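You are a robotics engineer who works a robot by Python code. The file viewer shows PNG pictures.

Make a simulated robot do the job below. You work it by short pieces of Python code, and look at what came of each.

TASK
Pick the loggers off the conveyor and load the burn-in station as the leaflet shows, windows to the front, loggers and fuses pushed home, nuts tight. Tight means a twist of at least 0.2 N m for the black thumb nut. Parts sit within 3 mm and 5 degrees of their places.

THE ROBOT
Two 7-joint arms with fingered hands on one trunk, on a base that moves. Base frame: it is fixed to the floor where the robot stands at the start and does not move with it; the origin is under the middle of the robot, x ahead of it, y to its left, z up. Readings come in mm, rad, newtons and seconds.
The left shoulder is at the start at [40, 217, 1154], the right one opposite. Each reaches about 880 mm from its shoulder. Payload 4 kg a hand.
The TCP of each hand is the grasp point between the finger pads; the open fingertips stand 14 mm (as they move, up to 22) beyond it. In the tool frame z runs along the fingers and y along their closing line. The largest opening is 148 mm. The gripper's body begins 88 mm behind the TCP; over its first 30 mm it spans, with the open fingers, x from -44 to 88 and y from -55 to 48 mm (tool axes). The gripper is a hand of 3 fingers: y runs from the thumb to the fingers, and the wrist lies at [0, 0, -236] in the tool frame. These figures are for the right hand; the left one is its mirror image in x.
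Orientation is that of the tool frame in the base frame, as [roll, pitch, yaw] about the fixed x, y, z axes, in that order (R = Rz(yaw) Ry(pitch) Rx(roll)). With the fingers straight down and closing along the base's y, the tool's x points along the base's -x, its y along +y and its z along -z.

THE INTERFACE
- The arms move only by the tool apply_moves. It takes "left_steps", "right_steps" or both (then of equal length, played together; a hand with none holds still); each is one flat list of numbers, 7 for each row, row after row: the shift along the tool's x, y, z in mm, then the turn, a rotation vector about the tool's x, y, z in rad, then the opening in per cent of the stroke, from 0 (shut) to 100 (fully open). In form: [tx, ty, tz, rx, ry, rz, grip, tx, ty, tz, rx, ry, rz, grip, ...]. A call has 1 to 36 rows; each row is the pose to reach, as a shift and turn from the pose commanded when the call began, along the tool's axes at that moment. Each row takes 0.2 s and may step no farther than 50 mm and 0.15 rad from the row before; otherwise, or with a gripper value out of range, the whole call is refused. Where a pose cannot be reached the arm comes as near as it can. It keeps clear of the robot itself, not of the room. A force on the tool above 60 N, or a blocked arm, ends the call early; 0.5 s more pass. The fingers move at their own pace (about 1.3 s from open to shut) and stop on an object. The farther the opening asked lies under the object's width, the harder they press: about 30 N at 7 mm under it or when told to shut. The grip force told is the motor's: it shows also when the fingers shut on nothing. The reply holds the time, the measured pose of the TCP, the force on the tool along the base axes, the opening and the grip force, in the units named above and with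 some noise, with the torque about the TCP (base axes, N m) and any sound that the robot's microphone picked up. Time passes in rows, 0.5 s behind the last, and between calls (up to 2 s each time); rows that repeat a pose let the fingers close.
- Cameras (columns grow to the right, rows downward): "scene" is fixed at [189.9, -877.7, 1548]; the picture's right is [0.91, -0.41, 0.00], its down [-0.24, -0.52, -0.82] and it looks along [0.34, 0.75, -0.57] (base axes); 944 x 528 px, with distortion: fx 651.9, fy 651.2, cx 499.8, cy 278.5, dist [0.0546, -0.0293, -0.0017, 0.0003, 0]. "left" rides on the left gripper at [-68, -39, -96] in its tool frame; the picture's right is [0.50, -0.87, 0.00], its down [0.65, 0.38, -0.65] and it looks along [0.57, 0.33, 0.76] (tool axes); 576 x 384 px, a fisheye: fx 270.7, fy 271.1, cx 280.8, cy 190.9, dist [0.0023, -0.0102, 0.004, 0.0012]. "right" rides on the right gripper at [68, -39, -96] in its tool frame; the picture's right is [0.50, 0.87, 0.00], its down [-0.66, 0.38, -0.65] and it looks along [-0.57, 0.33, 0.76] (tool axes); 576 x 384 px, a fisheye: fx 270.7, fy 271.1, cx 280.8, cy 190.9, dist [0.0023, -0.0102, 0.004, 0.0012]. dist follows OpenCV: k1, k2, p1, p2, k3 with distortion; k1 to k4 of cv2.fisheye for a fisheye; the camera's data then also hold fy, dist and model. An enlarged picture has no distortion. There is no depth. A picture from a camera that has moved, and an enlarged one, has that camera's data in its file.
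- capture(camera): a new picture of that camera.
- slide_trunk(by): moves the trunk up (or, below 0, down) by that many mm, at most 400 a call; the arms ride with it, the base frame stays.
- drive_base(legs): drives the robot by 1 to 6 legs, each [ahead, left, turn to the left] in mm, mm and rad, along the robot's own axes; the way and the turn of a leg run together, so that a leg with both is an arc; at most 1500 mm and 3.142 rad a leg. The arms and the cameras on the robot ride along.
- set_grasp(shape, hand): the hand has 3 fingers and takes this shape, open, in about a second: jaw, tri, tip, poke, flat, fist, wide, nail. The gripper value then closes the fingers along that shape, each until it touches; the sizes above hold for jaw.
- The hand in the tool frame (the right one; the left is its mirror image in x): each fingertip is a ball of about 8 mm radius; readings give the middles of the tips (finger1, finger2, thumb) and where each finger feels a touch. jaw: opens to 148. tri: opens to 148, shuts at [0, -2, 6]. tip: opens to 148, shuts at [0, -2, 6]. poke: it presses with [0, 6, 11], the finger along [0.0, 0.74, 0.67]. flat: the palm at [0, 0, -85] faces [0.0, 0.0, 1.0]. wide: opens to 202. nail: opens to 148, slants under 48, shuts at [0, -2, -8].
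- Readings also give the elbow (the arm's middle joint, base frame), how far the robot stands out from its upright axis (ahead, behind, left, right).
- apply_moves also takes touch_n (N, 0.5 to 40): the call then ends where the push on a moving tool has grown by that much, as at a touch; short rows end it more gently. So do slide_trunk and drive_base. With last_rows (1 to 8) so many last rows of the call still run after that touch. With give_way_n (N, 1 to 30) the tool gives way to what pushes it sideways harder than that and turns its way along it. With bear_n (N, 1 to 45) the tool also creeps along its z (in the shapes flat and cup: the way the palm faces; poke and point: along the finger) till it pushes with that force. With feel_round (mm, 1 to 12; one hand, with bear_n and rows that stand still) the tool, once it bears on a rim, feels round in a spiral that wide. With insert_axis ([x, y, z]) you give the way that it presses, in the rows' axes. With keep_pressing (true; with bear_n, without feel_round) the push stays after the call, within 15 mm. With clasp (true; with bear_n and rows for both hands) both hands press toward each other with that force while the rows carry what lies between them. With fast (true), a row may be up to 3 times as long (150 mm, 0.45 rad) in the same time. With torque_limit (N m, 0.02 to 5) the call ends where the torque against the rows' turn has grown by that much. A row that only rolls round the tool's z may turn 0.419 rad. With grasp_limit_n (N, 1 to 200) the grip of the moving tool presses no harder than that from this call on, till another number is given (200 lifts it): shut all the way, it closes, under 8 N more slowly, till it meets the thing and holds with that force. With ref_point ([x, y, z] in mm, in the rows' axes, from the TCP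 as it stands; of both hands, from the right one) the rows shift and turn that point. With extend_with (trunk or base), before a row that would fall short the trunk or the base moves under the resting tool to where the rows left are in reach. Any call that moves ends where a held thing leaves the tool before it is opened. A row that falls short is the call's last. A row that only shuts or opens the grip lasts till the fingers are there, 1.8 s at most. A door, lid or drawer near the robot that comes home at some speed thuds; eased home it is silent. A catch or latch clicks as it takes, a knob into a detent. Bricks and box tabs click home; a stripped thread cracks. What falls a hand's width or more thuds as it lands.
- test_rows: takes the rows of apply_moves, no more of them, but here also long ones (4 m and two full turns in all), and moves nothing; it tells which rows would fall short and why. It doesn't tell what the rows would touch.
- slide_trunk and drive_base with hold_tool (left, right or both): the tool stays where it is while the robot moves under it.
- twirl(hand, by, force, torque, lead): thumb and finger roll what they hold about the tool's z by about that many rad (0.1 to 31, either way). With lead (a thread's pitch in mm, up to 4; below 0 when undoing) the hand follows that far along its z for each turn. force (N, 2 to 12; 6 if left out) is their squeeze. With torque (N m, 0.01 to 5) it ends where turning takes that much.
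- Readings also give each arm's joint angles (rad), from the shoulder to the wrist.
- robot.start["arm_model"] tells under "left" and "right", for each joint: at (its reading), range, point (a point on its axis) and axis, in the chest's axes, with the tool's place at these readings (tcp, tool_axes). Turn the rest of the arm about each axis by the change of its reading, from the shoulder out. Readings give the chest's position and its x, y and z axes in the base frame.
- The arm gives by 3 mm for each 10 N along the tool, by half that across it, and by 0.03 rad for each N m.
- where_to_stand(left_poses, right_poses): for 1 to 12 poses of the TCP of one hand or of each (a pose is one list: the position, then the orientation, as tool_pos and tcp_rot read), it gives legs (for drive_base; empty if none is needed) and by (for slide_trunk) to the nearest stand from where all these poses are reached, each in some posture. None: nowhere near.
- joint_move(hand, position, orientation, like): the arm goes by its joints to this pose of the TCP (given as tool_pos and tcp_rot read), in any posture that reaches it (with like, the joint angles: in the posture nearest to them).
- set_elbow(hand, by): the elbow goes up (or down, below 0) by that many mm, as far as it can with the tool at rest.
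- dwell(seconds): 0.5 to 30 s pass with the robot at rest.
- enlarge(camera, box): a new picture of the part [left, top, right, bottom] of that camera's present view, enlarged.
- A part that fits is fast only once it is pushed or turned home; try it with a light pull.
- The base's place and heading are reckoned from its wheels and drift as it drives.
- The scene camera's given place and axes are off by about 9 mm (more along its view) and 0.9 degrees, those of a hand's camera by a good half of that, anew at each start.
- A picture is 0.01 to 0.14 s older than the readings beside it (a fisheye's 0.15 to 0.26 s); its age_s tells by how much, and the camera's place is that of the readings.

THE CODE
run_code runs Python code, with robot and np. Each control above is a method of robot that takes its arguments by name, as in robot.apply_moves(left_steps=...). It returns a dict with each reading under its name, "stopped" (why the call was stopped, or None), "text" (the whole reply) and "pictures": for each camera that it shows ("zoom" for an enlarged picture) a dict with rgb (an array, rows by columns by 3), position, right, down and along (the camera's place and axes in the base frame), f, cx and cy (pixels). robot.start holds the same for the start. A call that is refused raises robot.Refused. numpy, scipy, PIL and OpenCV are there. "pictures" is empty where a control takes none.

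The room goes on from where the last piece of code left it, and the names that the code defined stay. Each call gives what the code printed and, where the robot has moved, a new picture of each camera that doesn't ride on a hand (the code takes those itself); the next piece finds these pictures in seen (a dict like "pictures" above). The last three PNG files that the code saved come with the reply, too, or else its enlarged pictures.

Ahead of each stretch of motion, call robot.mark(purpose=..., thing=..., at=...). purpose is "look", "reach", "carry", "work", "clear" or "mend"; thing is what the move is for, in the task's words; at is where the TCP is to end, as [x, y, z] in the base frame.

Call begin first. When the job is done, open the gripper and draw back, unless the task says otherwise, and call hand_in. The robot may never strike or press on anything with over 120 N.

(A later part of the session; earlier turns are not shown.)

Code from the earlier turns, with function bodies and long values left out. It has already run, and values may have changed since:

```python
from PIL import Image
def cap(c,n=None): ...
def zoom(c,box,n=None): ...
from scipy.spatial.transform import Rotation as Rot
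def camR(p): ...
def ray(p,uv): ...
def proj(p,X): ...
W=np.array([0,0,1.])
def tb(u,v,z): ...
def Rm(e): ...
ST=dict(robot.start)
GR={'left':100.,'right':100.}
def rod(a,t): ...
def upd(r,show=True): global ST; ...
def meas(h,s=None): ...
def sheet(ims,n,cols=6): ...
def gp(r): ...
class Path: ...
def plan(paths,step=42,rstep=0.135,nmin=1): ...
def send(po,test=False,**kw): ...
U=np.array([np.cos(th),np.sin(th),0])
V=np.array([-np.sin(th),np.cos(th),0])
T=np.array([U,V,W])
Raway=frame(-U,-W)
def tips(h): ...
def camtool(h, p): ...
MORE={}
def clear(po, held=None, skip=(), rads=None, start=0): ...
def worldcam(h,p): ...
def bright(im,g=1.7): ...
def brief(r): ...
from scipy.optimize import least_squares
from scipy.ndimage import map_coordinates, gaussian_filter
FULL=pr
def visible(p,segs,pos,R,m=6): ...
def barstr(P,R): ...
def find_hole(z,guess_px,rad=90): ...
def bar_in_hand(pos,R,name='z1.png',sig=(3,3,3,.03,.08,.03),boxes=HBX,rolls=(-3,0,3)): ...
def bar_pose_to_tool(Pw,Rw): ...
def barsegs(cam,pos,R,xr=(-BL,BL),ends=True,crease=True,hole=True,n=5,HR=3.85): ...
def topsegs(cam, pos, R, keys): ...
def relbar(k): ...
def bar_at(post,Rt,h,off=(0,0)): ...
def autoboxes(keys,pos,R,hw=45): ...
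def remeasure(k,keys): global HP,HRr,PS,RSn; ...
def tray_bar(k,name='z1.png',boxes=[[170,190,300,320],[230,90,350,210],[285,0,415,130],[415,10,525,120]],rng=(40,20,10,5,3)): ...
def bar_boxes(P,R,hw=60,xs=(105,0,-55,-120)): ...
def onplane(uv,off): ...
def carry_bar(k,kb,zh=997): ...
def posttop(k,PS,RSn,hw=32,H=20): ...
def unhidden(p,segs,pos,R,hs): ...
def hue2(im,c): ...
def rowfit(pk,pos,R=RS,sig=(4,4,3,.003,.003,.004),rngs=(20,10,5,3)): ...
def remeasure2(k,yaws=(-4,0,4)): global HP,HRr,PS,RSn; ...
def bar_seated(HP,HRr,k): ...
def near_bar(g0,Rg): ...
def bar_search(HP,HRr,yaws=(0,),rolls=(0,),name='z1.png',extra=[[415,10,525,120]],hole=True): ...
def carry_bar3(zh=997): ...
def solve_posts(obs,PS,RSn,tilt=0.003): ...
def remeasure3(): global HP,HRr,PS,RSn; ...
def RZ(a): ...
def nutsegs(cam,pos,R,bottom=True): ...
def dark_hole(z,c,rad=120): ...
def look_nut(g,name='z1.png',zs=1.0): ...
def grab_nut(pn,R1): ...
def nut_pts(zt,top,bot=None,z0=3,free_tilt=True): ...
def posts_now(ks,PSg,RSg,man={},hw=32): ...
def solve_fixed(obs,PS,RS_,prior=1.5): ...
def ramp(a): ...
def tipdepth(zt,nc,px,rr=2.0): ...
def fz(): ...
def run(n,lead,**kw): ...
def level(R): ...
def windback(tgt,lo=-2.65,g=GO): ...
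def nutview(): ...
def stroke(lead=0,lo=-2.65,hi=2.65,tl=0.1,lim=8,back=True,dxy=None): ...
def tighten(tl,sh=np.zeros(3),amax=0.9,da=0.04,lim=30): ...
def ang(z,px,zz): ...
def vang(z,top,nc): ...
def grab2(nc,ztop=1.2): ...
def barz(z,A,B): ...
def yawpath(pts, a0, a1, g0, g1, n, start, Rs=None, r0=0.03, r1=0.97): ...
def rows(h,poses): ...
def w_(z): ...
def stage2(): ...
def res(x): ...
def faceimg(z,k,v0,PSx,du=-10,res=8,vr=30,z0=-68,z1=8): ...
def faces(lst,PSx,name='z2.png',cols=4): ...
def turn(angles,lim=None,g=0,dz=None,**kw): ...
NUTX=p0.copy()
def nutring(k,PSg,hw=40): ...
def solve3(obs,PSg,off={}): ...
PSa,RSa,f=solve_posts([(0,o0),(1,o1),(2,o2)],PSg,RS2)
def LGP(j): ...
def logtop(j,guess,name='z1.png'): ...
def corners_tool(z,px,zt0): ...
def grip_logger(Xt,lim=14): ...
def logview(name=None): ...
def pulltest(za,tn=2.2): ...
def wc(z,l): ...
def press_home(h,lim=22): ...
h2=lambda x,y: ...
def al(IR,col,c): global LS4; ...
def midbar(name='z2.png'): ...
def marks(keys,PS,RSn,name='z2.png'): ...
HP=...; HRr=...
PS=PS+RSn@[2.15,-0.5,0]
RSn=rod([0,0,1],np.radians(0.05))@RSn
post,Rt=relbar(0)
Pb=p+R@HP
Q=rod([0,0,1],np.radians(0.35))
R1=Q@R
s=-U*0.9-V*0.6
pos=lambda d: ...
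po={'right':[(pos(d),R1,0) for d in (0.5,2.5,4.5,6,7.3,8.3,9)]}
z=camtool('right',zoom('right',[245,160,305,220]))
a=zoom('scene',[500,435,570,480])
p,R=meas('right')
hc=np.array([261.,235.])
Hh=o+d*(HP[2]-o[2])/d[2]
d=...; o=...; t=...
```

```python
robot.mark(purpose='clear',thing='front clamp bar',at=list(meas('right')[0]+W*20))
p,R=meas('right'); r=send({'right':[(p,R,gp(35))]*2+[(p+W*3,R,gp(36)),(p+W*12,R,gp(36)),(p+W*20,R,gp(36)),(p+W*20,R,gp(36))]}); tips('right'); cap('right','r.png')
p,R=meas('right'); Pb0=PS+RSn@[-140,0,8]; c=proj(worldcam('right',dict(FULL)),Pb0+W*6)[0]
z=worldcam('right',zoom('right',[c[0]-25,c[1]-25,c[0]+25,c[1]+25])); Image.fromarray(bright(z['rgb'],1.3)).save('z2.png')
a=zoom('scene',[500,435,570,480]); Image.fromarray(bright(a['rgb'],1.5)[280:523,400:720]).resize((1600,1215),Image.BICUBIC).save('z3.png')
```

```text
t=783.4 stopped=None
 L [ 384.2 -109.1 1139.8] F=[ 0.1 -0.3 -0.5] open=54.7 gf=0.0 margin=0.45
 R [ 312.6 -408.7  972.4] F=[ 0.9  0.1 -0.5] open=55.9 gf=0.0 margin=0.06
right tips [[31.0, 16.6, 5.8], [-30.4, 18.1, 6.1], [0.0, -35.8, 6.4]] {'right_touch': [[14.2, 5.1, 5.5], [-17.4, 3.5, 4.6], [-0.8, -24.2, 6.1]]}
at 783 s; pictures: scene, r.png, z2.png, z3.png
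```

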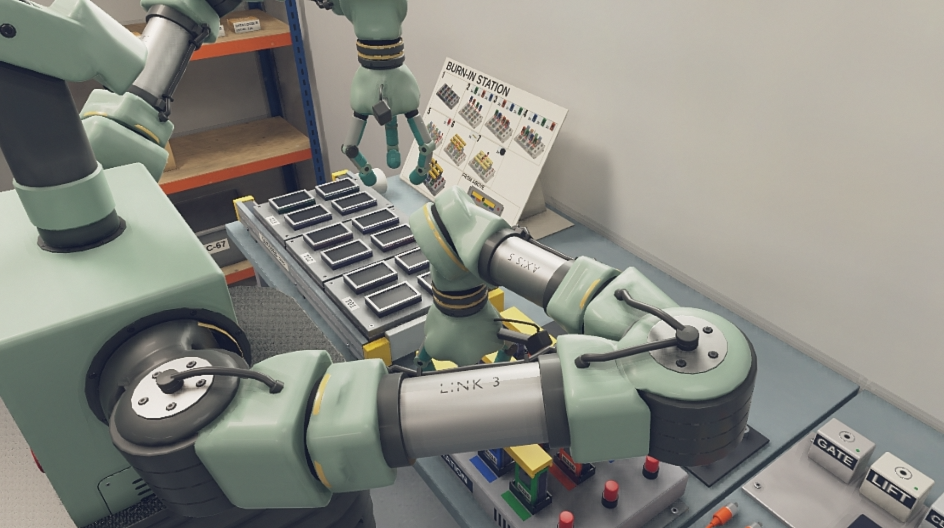

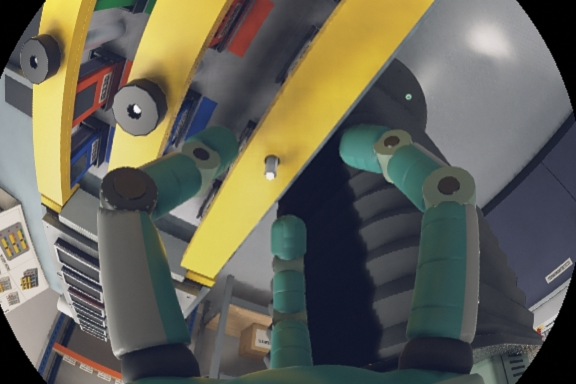

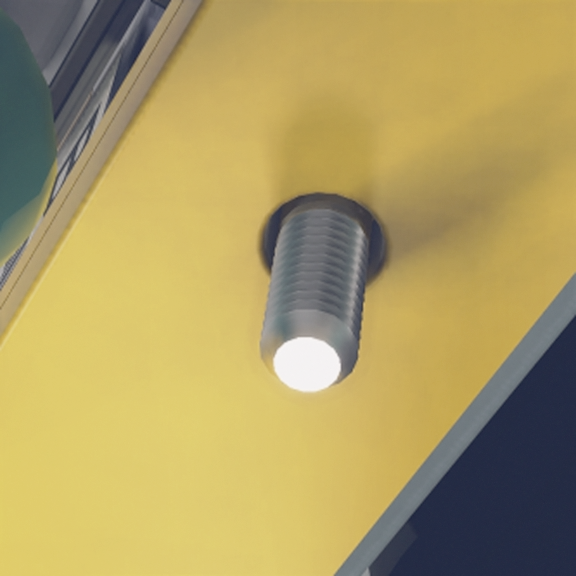

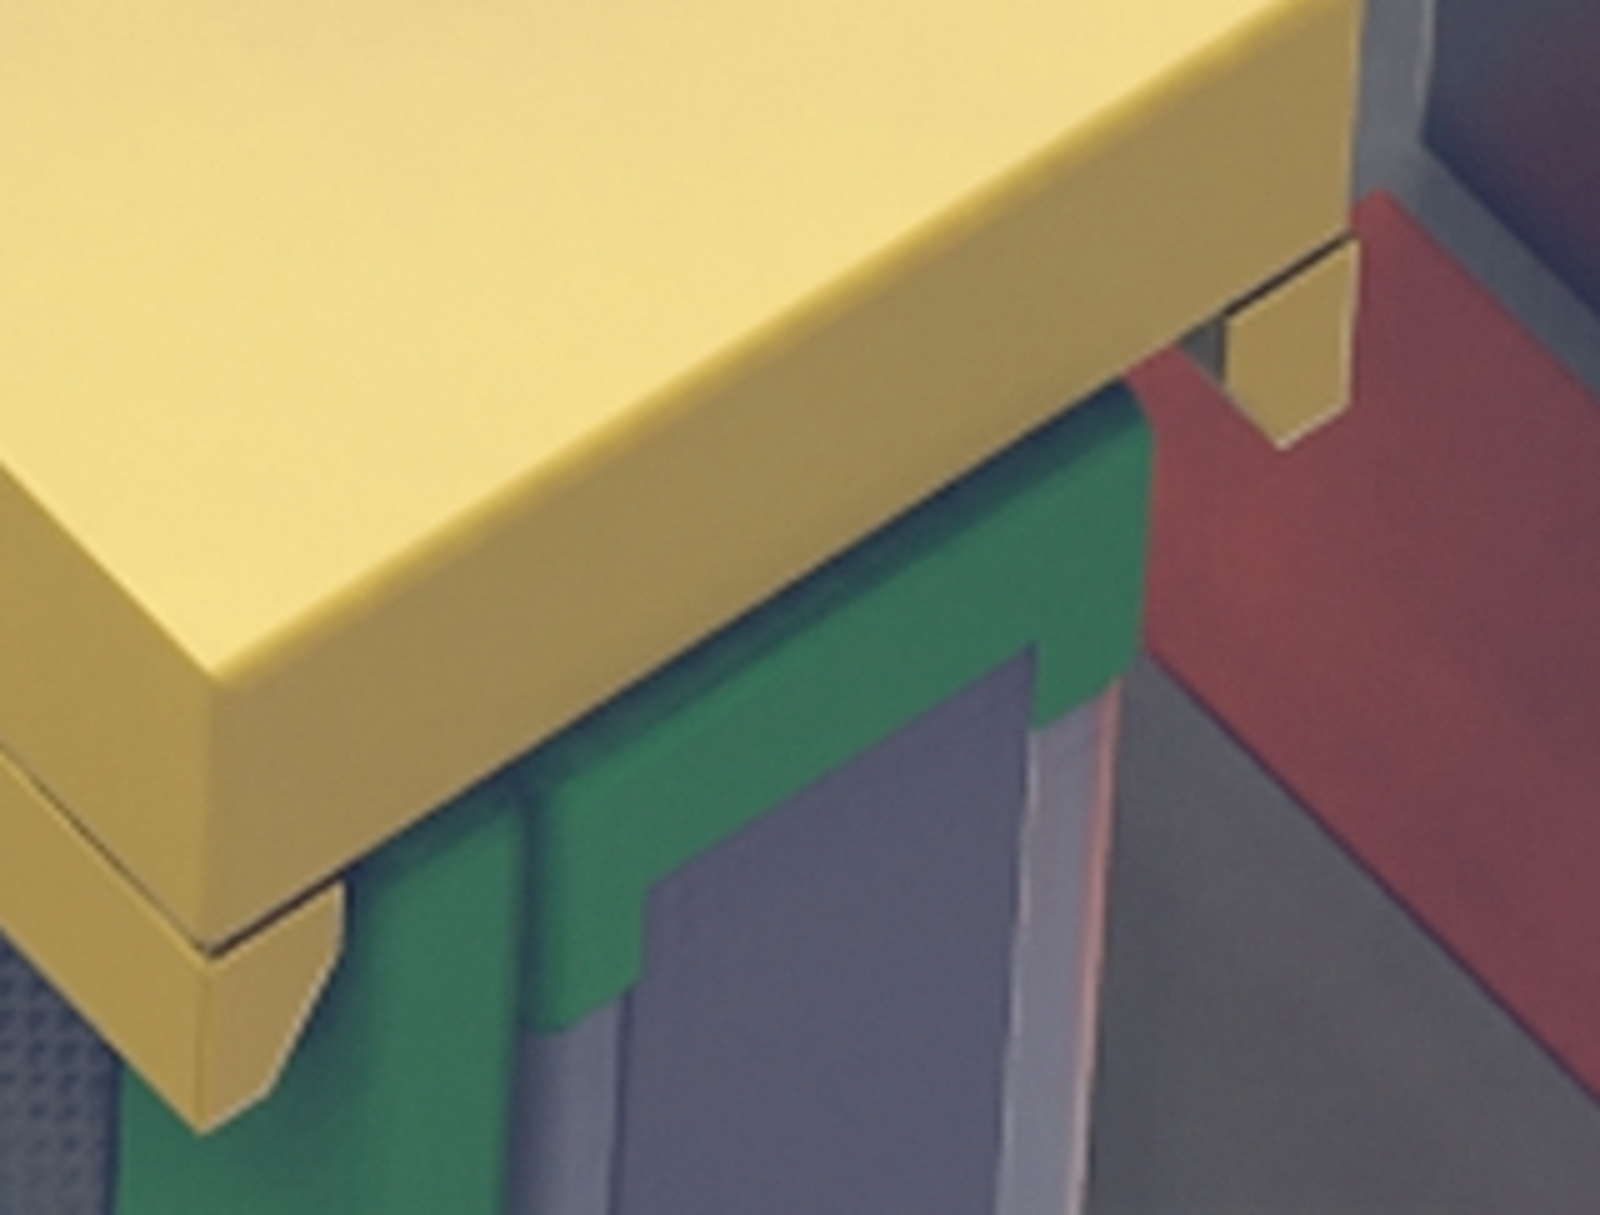

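```python
A0=a
print(NUTX, MORE['nut1'])
p,R=meas('right'); up=tb(322,-410,1006)
po=plan([Path('right',[p+W*20,up],Raway,gp(40))],step=20,nmin=3)
r=send(po)
r=upd(robot.set_grasp(shape='tip',hand='right'),False); GR['right']=100; brief(r)
nx=NUTX[0] if isinstance(NUTX,tuple) else NUTX
hov=nx+W*24; q=T@hov; s0=meas('right')
pts=[tb(400,-440,1012),tb(520,-490,1002),tb(q[0],q[1],950),hov]
P=Path('right',pts,RZ(114),gp(24),rr=(0.03,0.9),gr=(0,0.55)); po=plan([P],step=42,rstep=0.146); po['right'].append(po['right'][-1])
print([tuple(int(round(y)) for y in T@x[0]) for x in po['right']]); print(send(po,test=True)); clear(po,skip=('station',))
```

```text
[ 694.9 -386.   862.9] (array([ 694.9, -385.9,  854.5]), (11.5, 11.5, 8))
t=784.6 stopped=None
 L [ 384.3 -109.2 1139.7] F=[ 0.1 -0.1 -0.1] open=54.7 gf=0.0 margin=0.45
 R [ 320.9 -409.1 1008.6] F=[0.3 0.  0.7] open=63.8 gf=0.1 margin=0.17
t=785.5 stopped=None
 L [ 384.3 -109.2 1139.8] F=[ 0.9 -0.3  0. ] open=54.7 gf=0.0 margin=0.45
 R [ 321.  -409.1 1008.5] F=[-1.2  0.1 -0.4] open=139.9 gf=0.1 margin=0.17
[(324, -410, 1009), (331, -413, 1009), (340, -416, 1009), (351, -421, 1010), (366, -427, 1010), (383, -434, 1010), (401, -441, 1010), (418, -448, 1009), (435, -455, 1009), (452, -462, 1008), (469, -469, 1006), (487, -476, 1004), (503, -483, 1000), (520, -490, 995), (536, -496, 989), (552, -502, 981), (567, -508, 971), (580, -513, 958), (589, -517, 943), (595, -519, 929), (598, -520, 916), (599, -521, 905), (600, -521, 896), (600, -521, 890), (600, -521, 887), (600, -521, 887)]
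every row is in reach
clearance [(12.2, 'r:nut1', 24), (20.3, 'r:post1', 0), (20.5, 'r:pn1', 0), (21.4, 'r:pn2', 7), (22.3, 'r:post2', 6)] rows 26
at 786 s; pictures: scene
```

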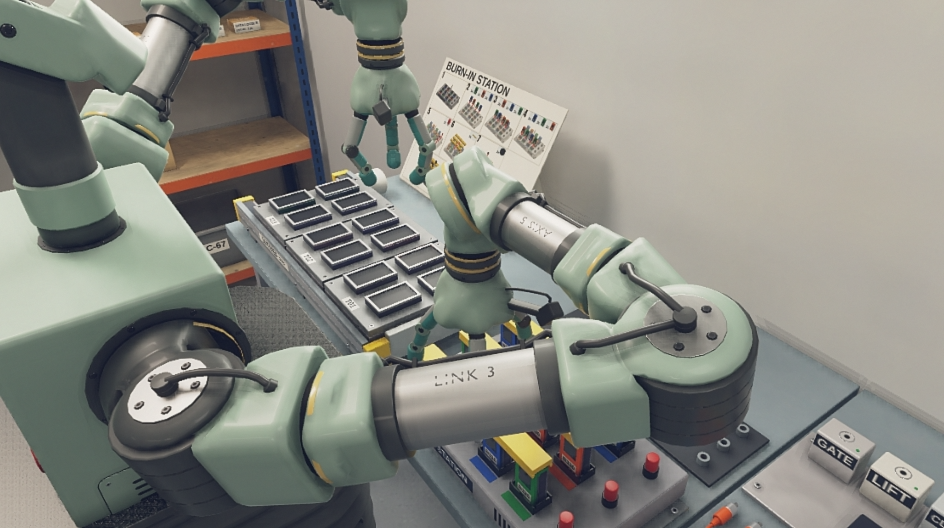

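```python
out=yawpath(pts,0,105,100,gp(24),17,s0[0],Rs=s0[1])
out=[(p_,R_,100+(gp(24)-100)*min(1,(i+1)/9)) for i,(p_,R_,g_) in enumerate(out)]
po={'right':out+[out[-1]]}
t=send(po,test=True); print(t); cl=clear(po,skip=('station',))
if t.startswith('every') and cl>10:
    robot.mark(purpose='reach',thing='black thumb nut (front)',at=list(hov))
    r=send(po); cap('right','r.png'); zt=camtool('right',zoom('right',[253,112,323,182])); Image.fromarray(bright(zt['rgb'],2.2)).resize((1152,1152),Image.BICUBIC).save('z1.png')
```

```text
max step 27.382494923233235 0.12885730615635274
every row is in reach
clearance [(12.0, 'r:nut1', 17), (19.9, 'r:post1', 0), (20.5, 'r:pn1', 0), (21.5, 'r:pn2', 4), (23.2, 'r:post2', 4)] rows 18
t=789.5 stopped=None
 L [ 384.3 -109.4 1139.9] F=[ 0.6  0.2 -1. ] open=54.7 gf=0.0 margin=0.45
 R [ 601.2 -518.8  884.2] F=[-0.6 -0.1  0.4] open=31.9 gf=0.1 margin=0.66
at 789 s; pictures: scene, r.png, z1.png
```

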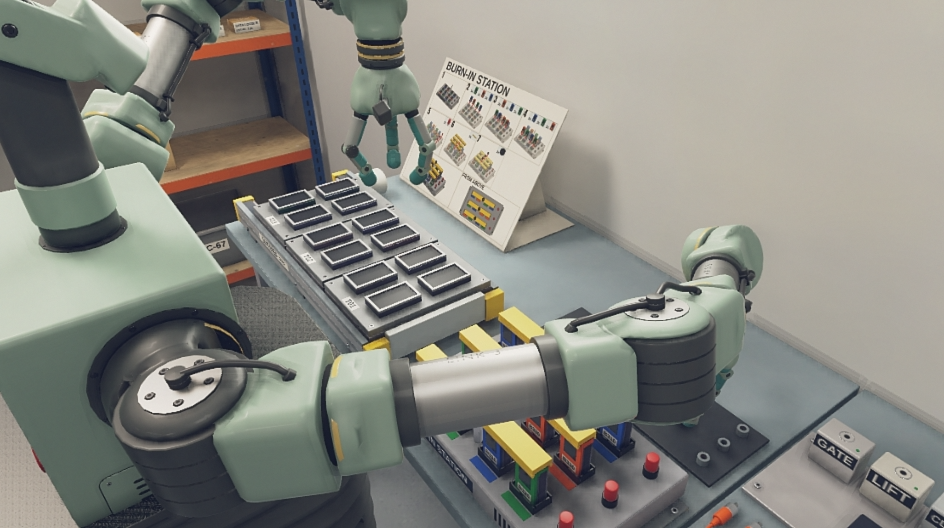

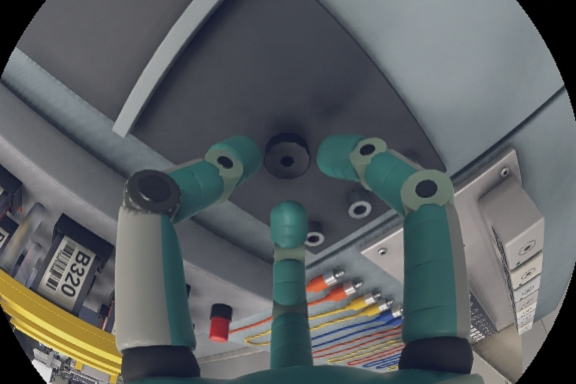

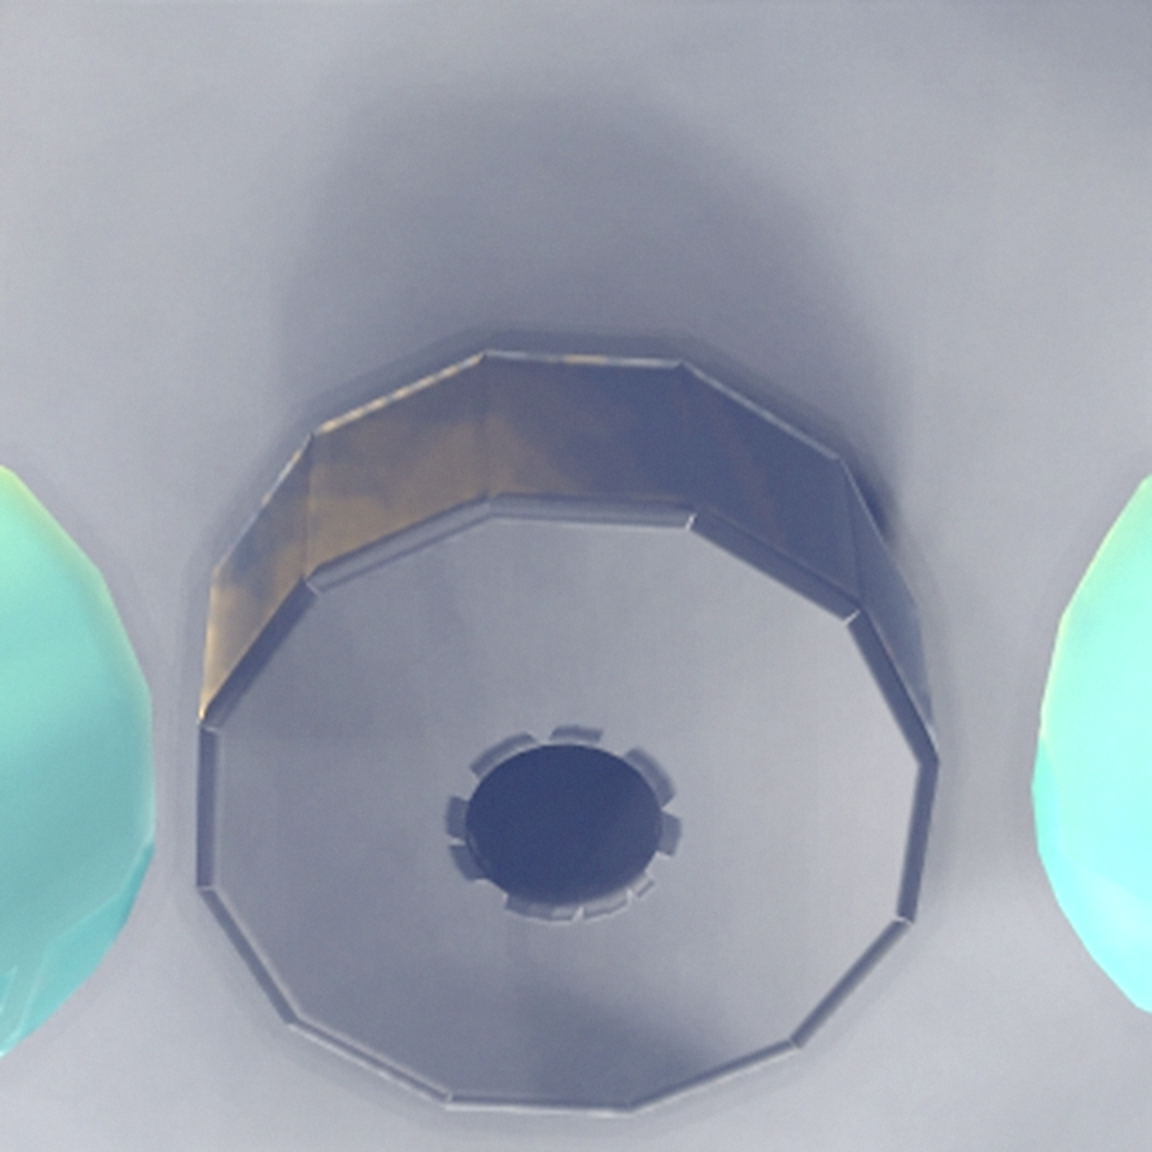

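```python
top=np.array([(490,497),(696,510),(858,610),(939,762),(915,923),(800,1048),(630,1112),(447,1105),(288,1024),(197,888),(199,720),(306,578)])/2-.25
bot={0:h2(486,352),1:h2(683,363),2:h2(840,458),11:h2(311,435)}
nc,ax=nut_pts(zt,top,bot,z0=24); p,R=meas('right'); print('world',T@(p+R@nc)); print(vang(zt,top,nc))
if abs(nc[2]-24)<4:
    robot.mark(purpose='reach',thing='black thumb nut (front)',at=list(p+R@(nc-[-1.5,2,2.4])))
    r=grab2(nc,ztop=2.4); zt=nutview()
```

```text
nut top in tool [-3.15  0.83 23.73] axis [0.12 0.36] rms 0.8
world [ 598.2  -520.31  860.48]
318.83229935464664
t=792.1 stopped=None
 L [ 384.3 -109.4 1139.8] F=[ 0.5 -0.2 -0.5] open=54.7 gf=0.0 margin=0.45
 R [ 600.1 -517.2  861.5] F=[-0.   0.4  0.2] open=19.4 gf=12.3 margin=0.67
  >> left_mean force: [0.1, 0.07, 0.19]
  >> right_mean force: [0.2, 0.11, 0.41]
right tips [[15.0, 10.1, 5.2], [-15.9, 9.1, 6.0], [0.4, -16.9, 6.1]] {'right_touch': [[11.2, 6.3, 5.9], [-12.6, 5.5, 5.7], [-0.2, -12.2, 6.3]]}
(array([-0.17,  0.85]), np.float64(17.763034713870553))
at 792 s; pictures: scene, z1.png
```

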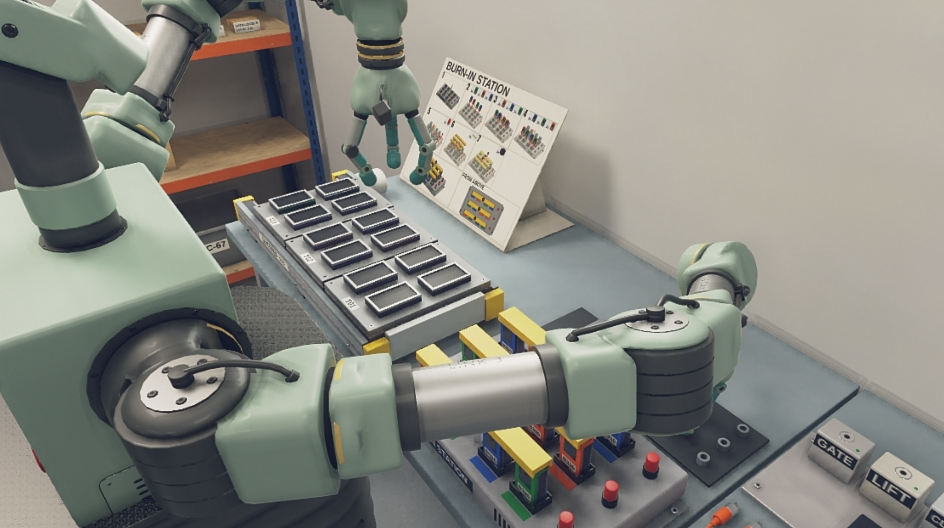

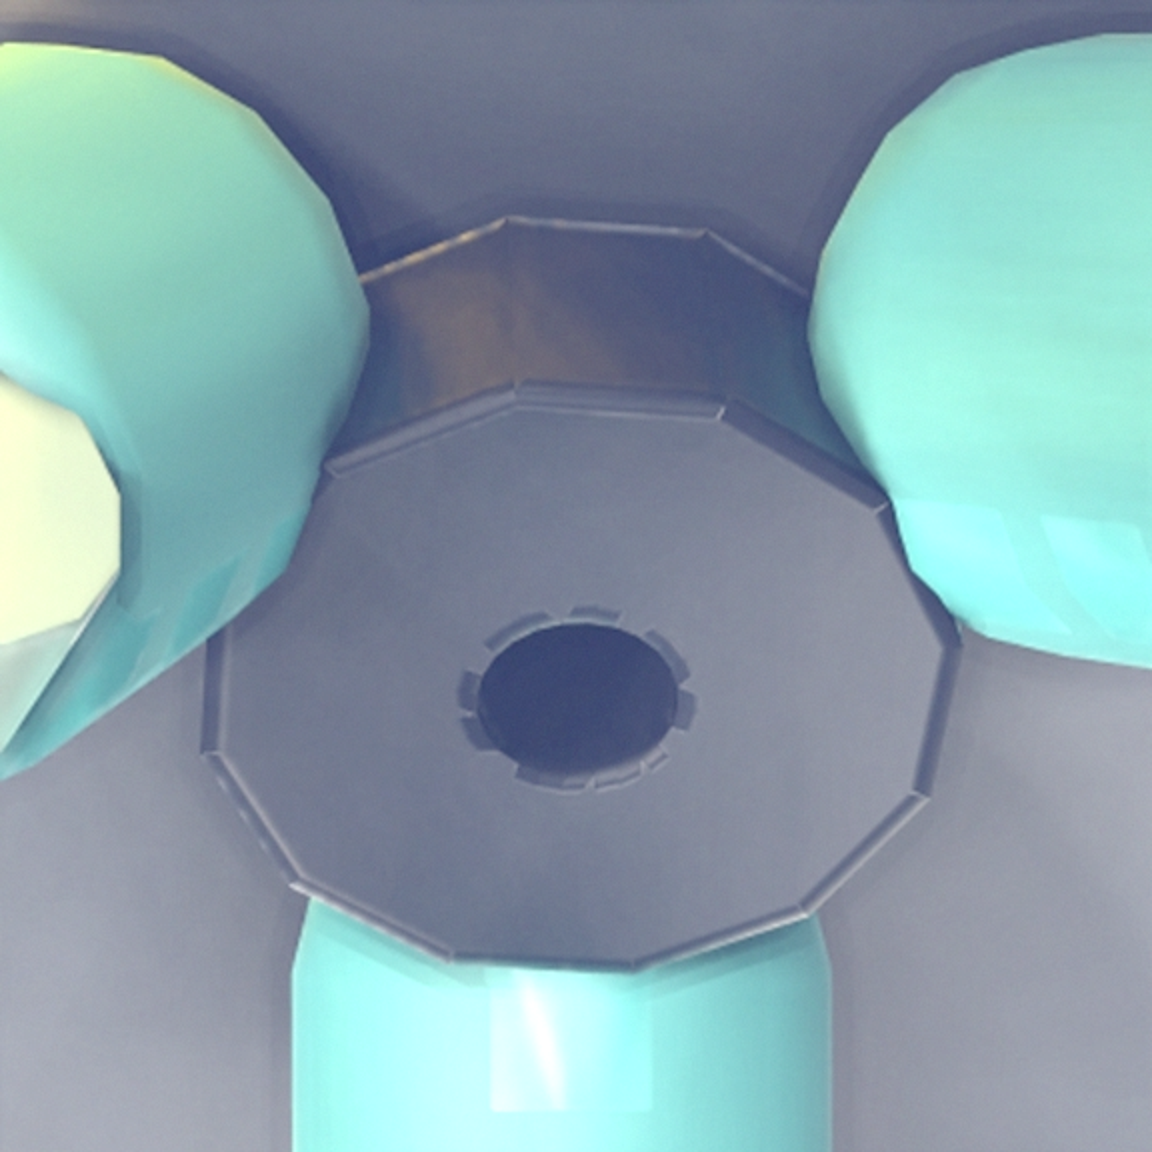

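```python
N_=np.nan
top=np.array([(517,381),(728,397),(890,503),(962,647),(931,797),(809,917),(637,971),(450,963),(289,886),(200,752),(N_,N_),(322,462)])/2-.25
nc,ax=nut_pts(zt,top,{0:h2(508,217),1:h2(708,233)},z0=2.4)
MORE.pop('nut1',None)
tip0=PSa+RSa@[-140,0,20]; R1=RZ(200); hov=tip0+W*37-R1@np.array([nc[0],nc[1],0]); print(T@hov)
p,R=meas('right'); q=T@p; qh=T@hov
pts=[p+W*60,tb(q[0]-12,q[1]+4,985),tb(500,-480,1012),tb(390,-432,1014),hov]
out=yawpath(pts,105,200,0,0,17,p,Rs=R); po={'right':out+[out[-1]]*2}
print([tuple(int(round(y)) for y in T@x[0]) for x in po['right']])
t=send(po,test=True); print(t); cl=clear(po,start=2,skip=('station',))
if t.startswith('every') and cl>10:
    robot.mark(purpose='carry',thing='black thumb nut (front)',at=list(hov))
    r=send(po); tips('right'); print(ST['right_joint angles']); cap('right','r.png'); zt=nutview()
    obs,ims=posts_now([0],PSa,RSa); sheet(ims,'z2.png',1)
```

```text
nut top in tool [-1.9   1.08 -0.45] axis [-0.56  0.55] rms 1.1
[ 321.33 -405.12 1006.8 ]
max step 30.43579303359287 0.11594844681081237
[(600, -517, 869), (600, -517, 883), (599, -517, 905), (597, -516, 933), (591, -514, 963), (572, -507, 985), (546, -497, 998), (519, -487, 1005), (491, -476, 1010), (463, -464, 1012), (435, -452, 1013), (407, -440, 1013), (379, -428, 1012), (356, -419, 1010), (339, -412, 1009), (327, -408, 1007), (321, -405, 1007), (321, -405, 1007), (321, -405, 1007)]
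every row is in reach
clearance [(18.9, 'r:post0', 18), (22.5, 'r:post1', 12), (22.6, 'r:pn1', 13), (30.3, 'r:pn2', 10), (31.8, 'r:table', 2)] rows 19
t=796.0 stopped=None
 L [ 384.3 -109.3 1139.7] F=[-0.   0.8 -0.8] open=54.7 gf=0.0 margin=0.45
 R [ 320.7 -406.9 1006.1] F=[-0.7 -0.1  0. ] open=19.5 gf=12.1 margin=0.17
  >> left_mean force: [0.24, 0.12, -0.09]
  >> right_mean force: [-0.15, -0.07, 0.0]
right tips [[14.3, 8.5, 6.0], [-15.9, 9.1, 6.0], [0.4, -16.9, 6.1]] {'right_touch': [[11.0, 5.2, 5.8], [-11.1, 6.4, 5.7], [-1.0, -12.2, 5.7]]}
[2.03, 0.696, -1.787, 2.344, -1.765, 1.669, -2.4]
post 0 tip rel. model [-2.03  2.37  0.  ] score 4.4
at 796 s; pictures: scene, r.png, z1.png, z2.png
```

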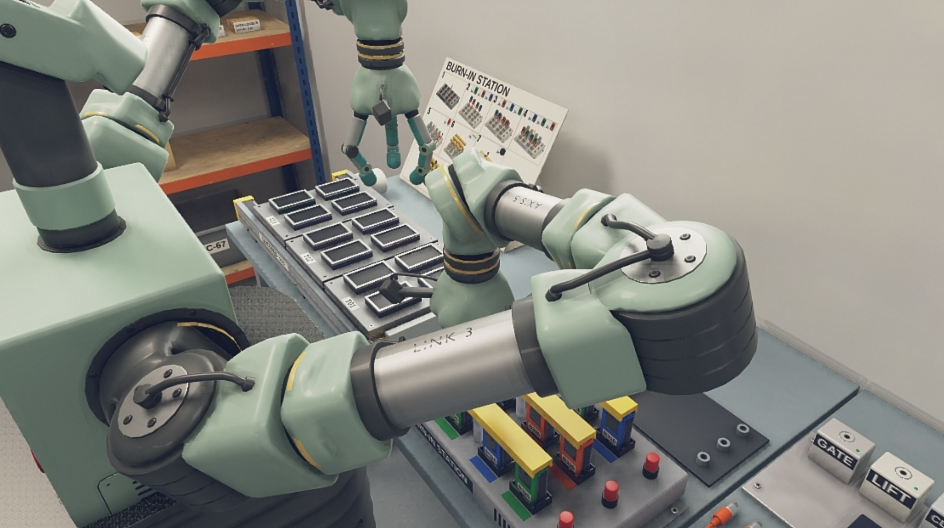

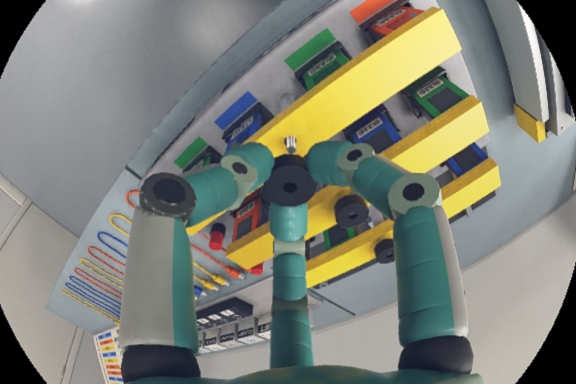

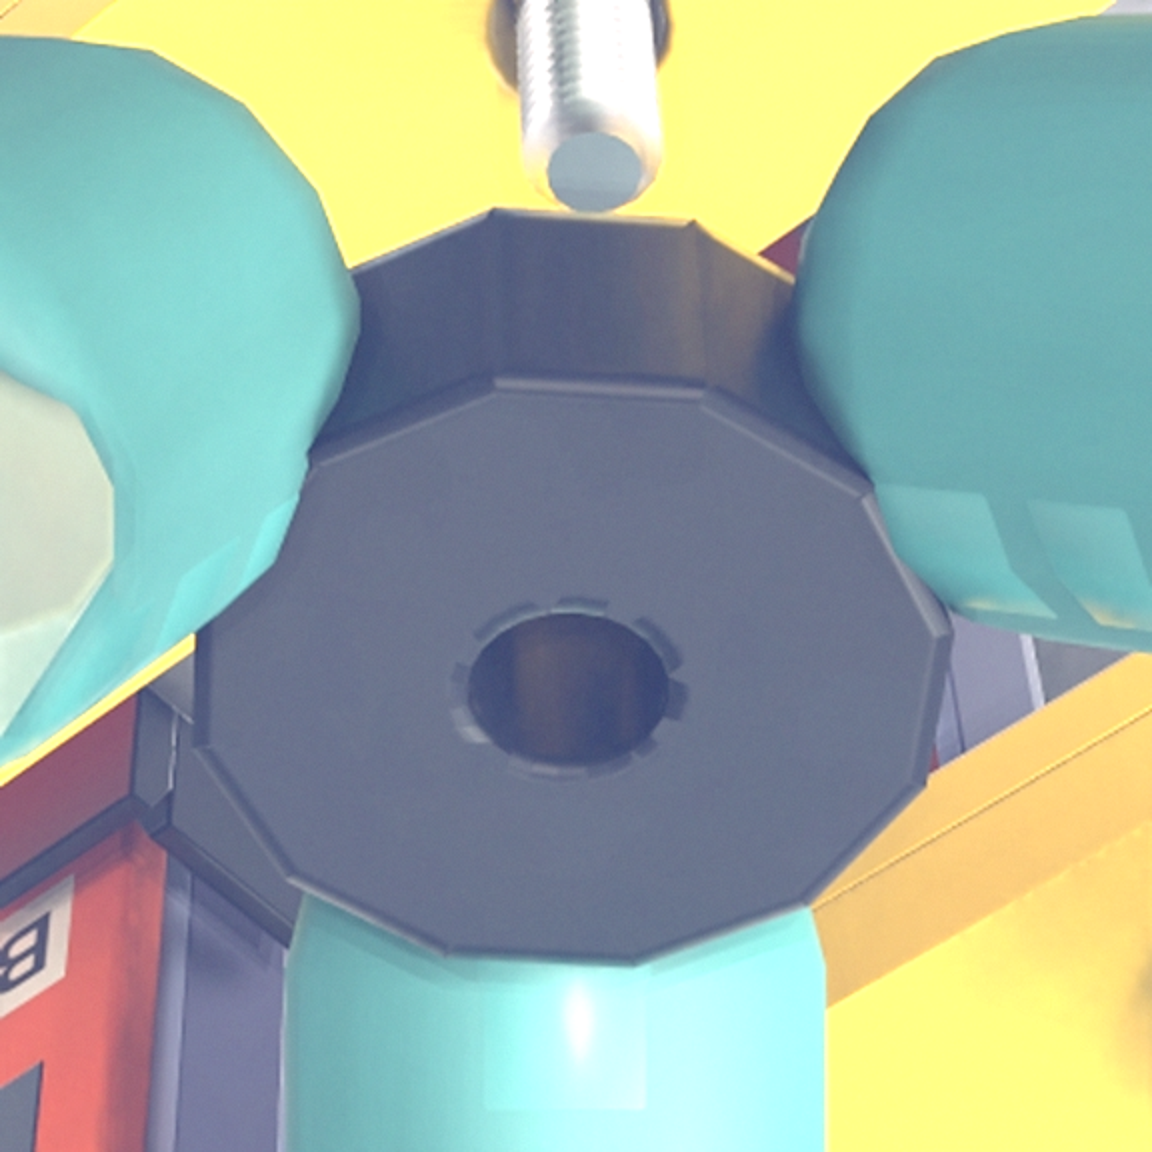

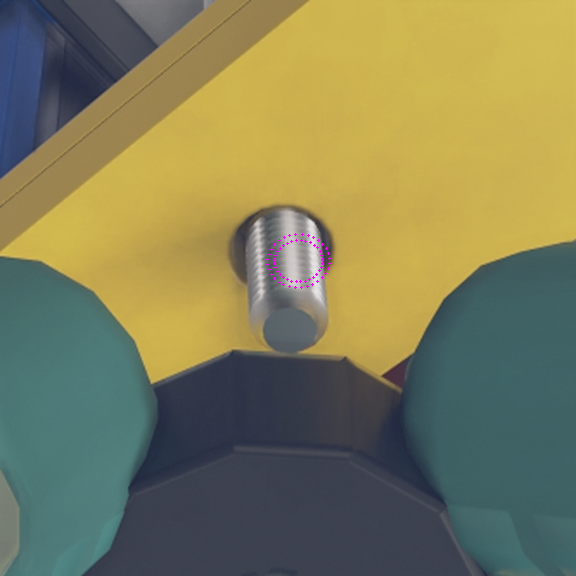

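```python
top=np.array([(494,376),(707,388),(874,488),(953,634),(927,785),(808,906),(637,966),(447,953),(287,879),(193,744),(N_,N_),(305,457)])/2-.25
nc,ax=nut_pts(zt,top,{0:h2(494,209),1:h2(695,221)},z0=0)
ob0=(obs[0][1][0],np.array([289.,328.]))
zz=[]
for k in (1,2):
    c=proj(worldcam('right',dict(FULL)),PSa+RSa@[(k-2)*70,0,23.2])[0]; zz.append(worldcam('right',zoom('right',[c[0]-24,c[1]-24,c[0]+24,c[1]+24]))); print(proj(zz[-1],PSa+RSa@[(k-2)*70,0,23.2]))
sheet([bright(z['rgb'],2.0) for z in zz],'z1.png',2)
```

```text
nut top in tool [-1.79  0.62 -0.37] axis [0.23 1.37] rms 0.7
[[285.41 289.16]]
[[273.85 279.06]]
at 796 s; pictures: z1.png
```

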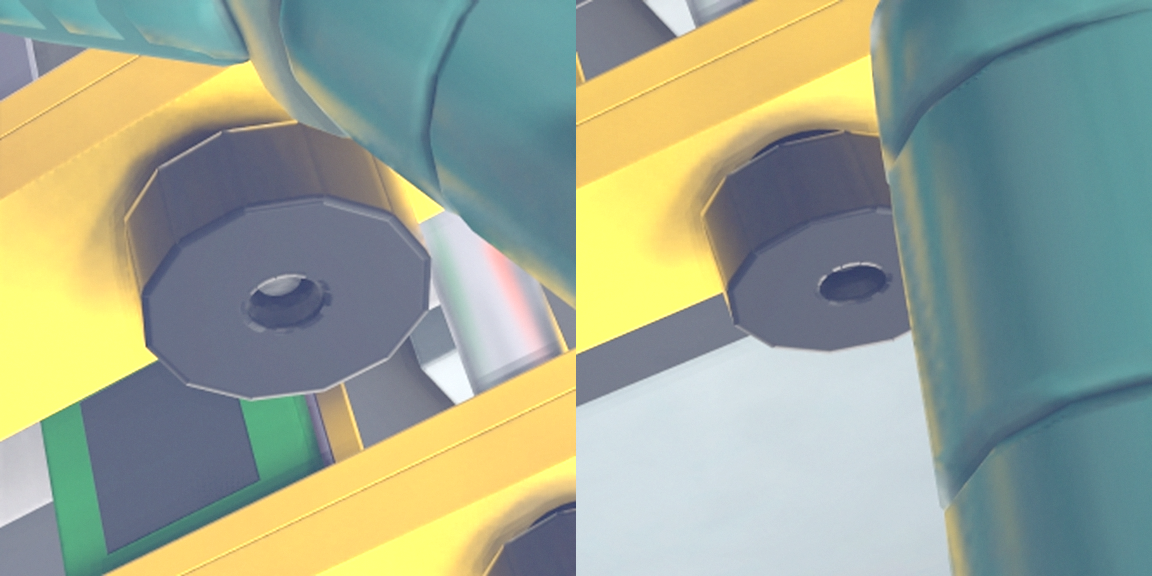

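```python
O=[(ob0[0],ob0[1],[-140,0,20]),(zz[0],np.array([286.,302.]),[-70,0,23.2]),(zz[1],np.array([277.,283.]),[0,0,23.2])]
def res(x):
    R=Rot.from_rotvec(x[3:]).as_matrix()@RSa; t0=PSa+RSa@[-140,0,20]+x[:3]
    return np.concatenate([x[3:]/[.002,.002,.005]]+[(proj(z,t0+R@(np.array(X)-[-140,0,20]))[0]-b)/1.5 for z,b,X in O])
s=least_squares(res,np.zeros(6),x_scale=[1,1,1,.01,.01,.01]); tipw=PSa+RSa@[-140,0,20]+s.x[:3]; print(T@tipw,np.degrees(s.x[3:]),np.round(s.fun,1))
RS2=Rot.from_rotvec(s.x[3:]).as_matrix()@RSa; PS7=tipw-RS2@[-140,0,20]
NB=nc+ax*15.5; p,R=meas('right'); print('nut bottom now rel. tip',T@(p+R@NB-tipw))
R1=RZ(200); tg=tipw+W*3.5-R1@NB; d=tg-p; lat=d-W*(d@W); dz=d@W
po={'right':[(p+lat*a+W*dz*b,R1,0) for a,b in((.6,.2),(1,.6),(1,.9),(1,1),(1,1))]}
r=send(po); zt2,zm=stage2()
```

```text
[ 325.35 -408.43  969.  ] [-0.01  0.04  0.61] [-0.1  0.4  2.1  0.4 -0.3 -0.4  0.2 -0.1  0.3]
nut bottom now rel. tip [-3.14  0.2  21.96]
t=797.5 stopped=None
 L [ 384.3 -109.2 1139.8] F=[ 0.9 -0.2 -0.3] open=54.7 gf=0.0 margin=0.45
 R [ 323.4 -406.2  989.8] F=[ 0.2 -0.8  0.5] open=19.5 gf=12.0 margin=0.16
needed by readings [ 0.36 -0.9  -5.68] middle nut expected at [[273.53 279.17]]
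at 797 s; pictures: scene, z2.png
```

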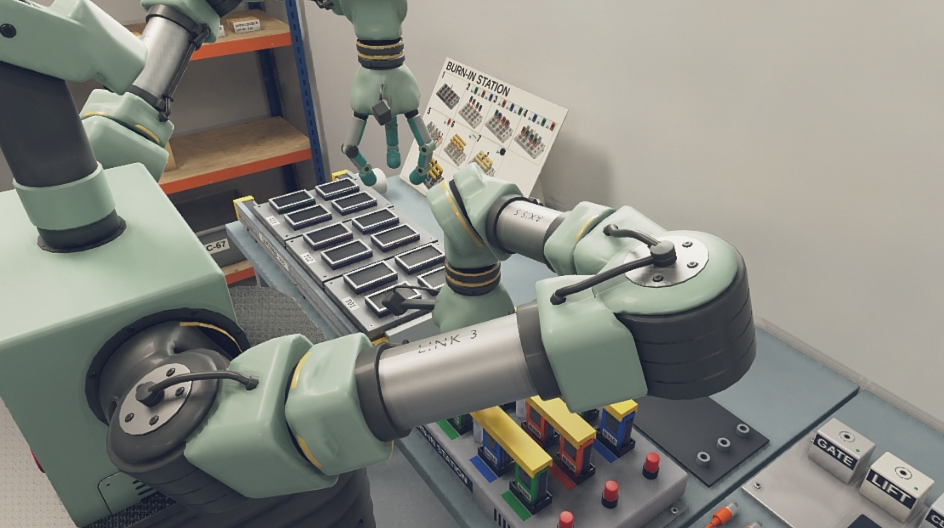

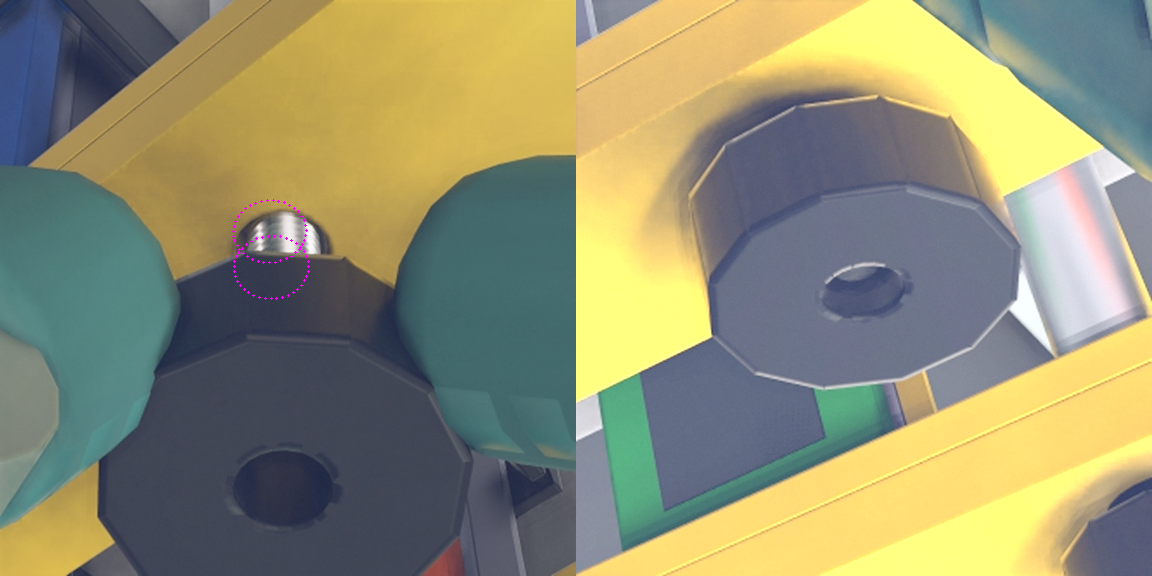

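```python
p,R=meas('right'); zw2=dict(zt2); zw2['position']=p+R@np.array(zt2['position']); zw2['right'],zw2['down'],zw2['along']=(R@camR(zt2)).T
an=np.linspace(0,2*np.pi,90); ring=lambda X,r:proj(zw2,X+np.c_[r*np.cos(an),r*np.sin(an),0*an])
def res(x):
    t=tipw+x; h=ring(t+RS2@[0.25,-0.45,-12],3.85); pc=proj(zw2,t+W*(-11.5))[0]
    return np.r_[(proj(zm,t+RS2@[70,0,3.2])[0]-[288,291])/1.5,(pc[0]-284)/1.0,(h[:,1].min()-209)/2.5,((h[:,0].min()+h[:,0].max())/2-283)/2,x/3]
s=least_squares(res,np.zeros(3)); print(T@s.x,np.round(s.fun,1)); tip2=tipw+s.x; need=tip2-(p+R@NB); print('needed',T@need)
```

```text
[0.65 0.84 1.17] [ 1.  -0.9 -0.3  1.4 -0.9  0.2  0.3  0.4]
needed [ 1.01 -0.06 -4.51]
at 797 s; pictures: none, as the robot has not moved
```

```python
p,R=meas('right'); lat=need-W*(need@W); Pn=p+R@NB; z0=p[2]
ds=[1,3,4.8,6.5,8.5,10.5,12.3,13.8,15]; an_=np.r_[0,0,np.linspace(-0.035,-0.25,7)]
po={'right':[]}
for d_,a_ in zip(ds,an_):
    R_=R@rod([0,0,1],a_); po['right'].append((p+lat-W*d_,R_,0))
robot.mark(purpose='carry',thing='black thumb nut (front)',at=list(p+lat-W*13))
r=send(po,touch_n=3.5); tips('right'); print('sank',z0-meas('right')[0][2],ST['right_joint angles'],ST['right_ft_torque']); zt=nutview()
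```

```text
t=799.7 stopped=stopped in row 9 (right hand): the force on the tool changed by as much as was asked; the commanded pose now lies on the row's line, as far along as the tool got
 L [ 384.7 -109.  1139.6] F=[-0.2  0.   0. ] open=54.7 gf=0.1 margin=0.45
 R [ 324.4 -408.3  977.2] F=[ 0.2  0.5 -1.2] open=19.9 gf=11.7 margin=0.16
right tips [[14.7, 7.9, 6.4], [-15.7, 7.8, 6.3], [0.4, -16.9, 6.1]] {'right_touch': [[11.7, 4.1, 6.1], [-10.9, 6.3, 6.3], [0.6, -11.9, 6.6]]}
sank 12.599999999999909 [1.976, 0.688, -1.84, 2.354, -1.836, 1.62, -2.513] [0.0, 0.05, 0.04]
at 800 s; pictures: scene, z1.png
```

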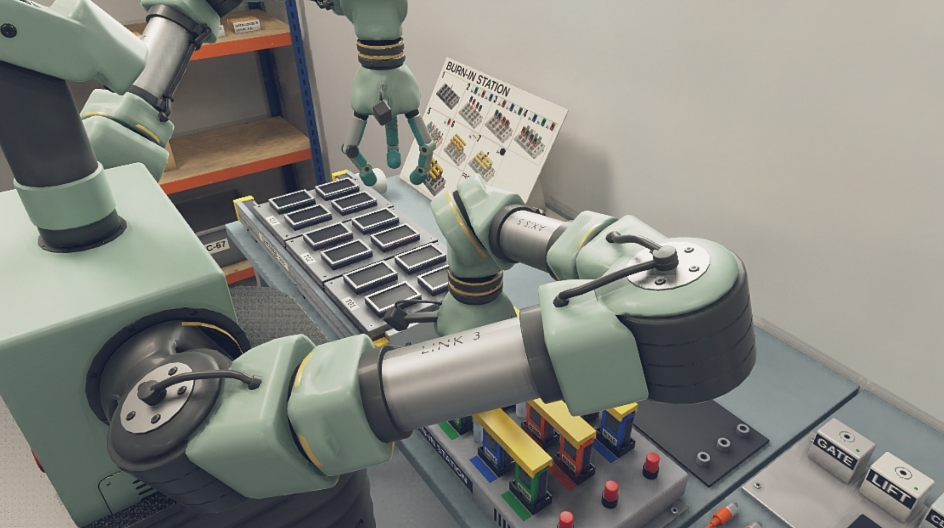

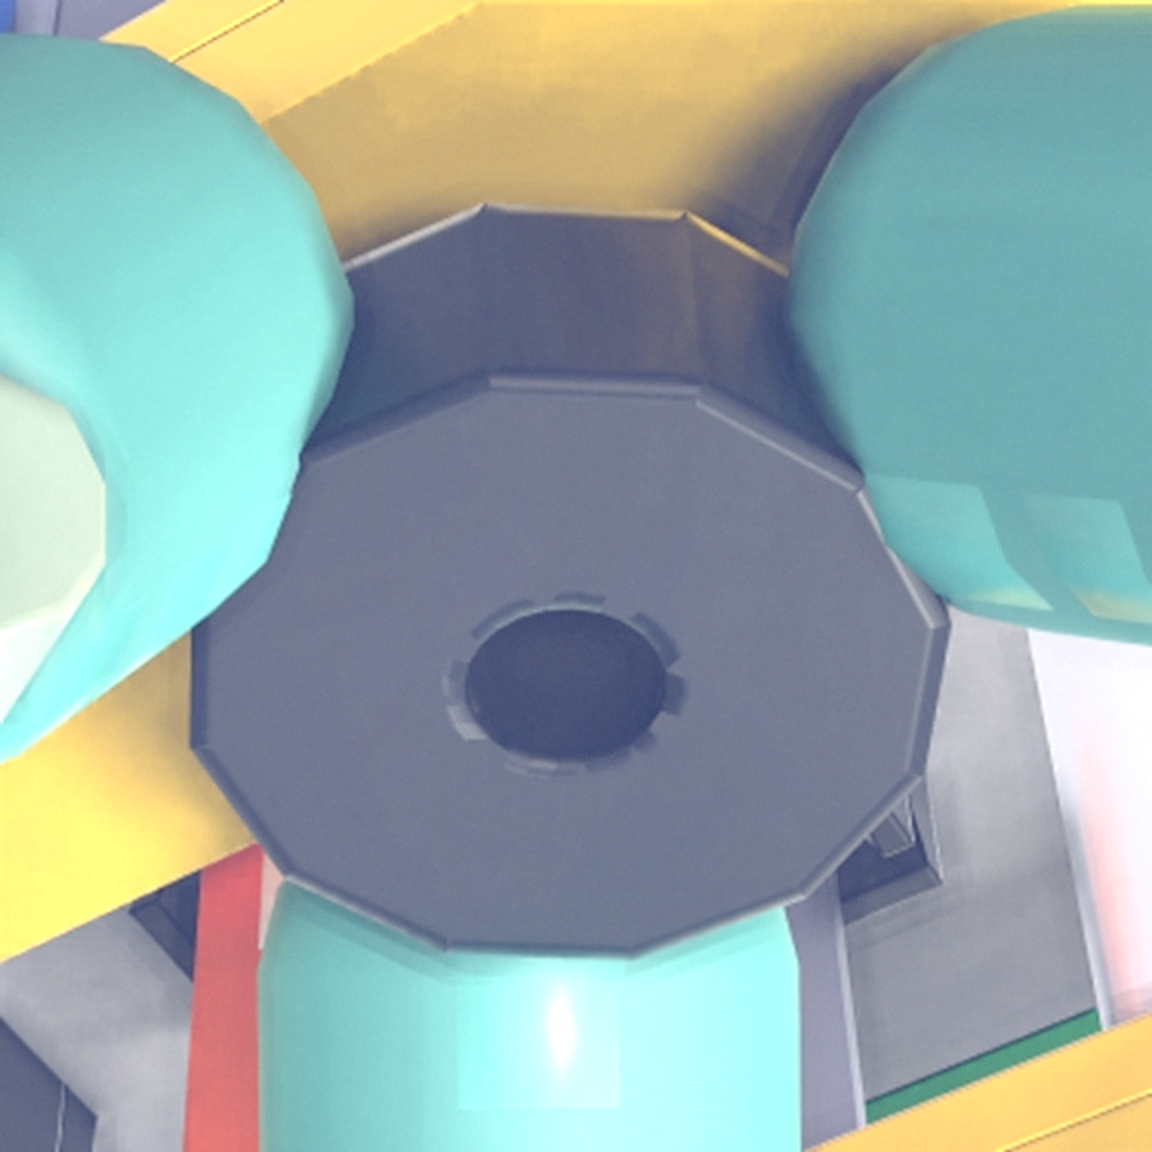

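```python
def ymask(z):
    x=z['rgb'].astype(np.float32); return gaussian_filter(np.clip((np.minimum(x[...,0],x[...,1])-x[...,2])/(x.sum(2)+30)*8,0,1),1.2)
def barend(ref=None,name=None):
    cap('scene'); z=zoom('scene',[500,435,570,480]); A=ymask(ref or A0); B=ymask(z); box=(slice(255,515),slice(405,690)); yy,xx=np.mgrid[box]
    s=least_squares(lambda d:(map_coordinates(B,[yy+d[1],xx+d[0]],order=1)-A[box]).ravel(),[0.1,0.1],diff_step=None,x_scale=1)
    print('bar end shift px',np.round(s.x,2),'= %.2f mm in u'%(s.x[0]/7.92),'rms %.3f'%np.sqrt(np.mean(s.fun**2)))
    if name: Image.fromarray(bright(z['rgb'],1.5)[200:523,380:740]).resize((1080,969),Image.BICUBIC).save(name)
    return z
barend()
robot.mark(purpose='work',thing='black thumb nut (front)',at=list(meas('right')[0]-W*1.5))
TOT=0; y0=ST['right_joint angles'][6]
r=stroke(lead=1.0,lim=10,back=False,tl=0.08); TOT+=ST['right_joint angles'][6]-y0; print(TOT)
barend(name='z2.png'); zt=nutview()
```

```text
bar end shift px [-0.05 -0.06] = -0.01 mm in u rms 0.004
rows 14 dt 3.4 q [1.492, 0.682, -1.253, 2.354, -2.244, 2.269, 2.389] torque [0.01, 0.0, 0.05]
t=803.1 stopped=None
 L [ 384.5 -109.1 1139.7] F=[ 0.2  0.2 -0.4] open=54.7 gf=0.0 margin=0.46
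 R [ 324.6 -408.2  976.1] F=[-0.3  1.1  0.5] open=20.2 gf=10.2 margin=0.16
right tips [[16.2, 9.2, 6.0], [-15.8, 8.3, 6.8], [0.3, -17.0, 5.3]] {'right_touch': [[12.3, 6.7, 5.5], [-9.6, 6.7, 5.5], [0.7, -11.3, 5.5]]}
4.901999999999999
bar end shift px [-0.78  3.84] = -0.10 mm in u rms 0.710
at 803 s; pictures: scene, z2.png, z1.png
```

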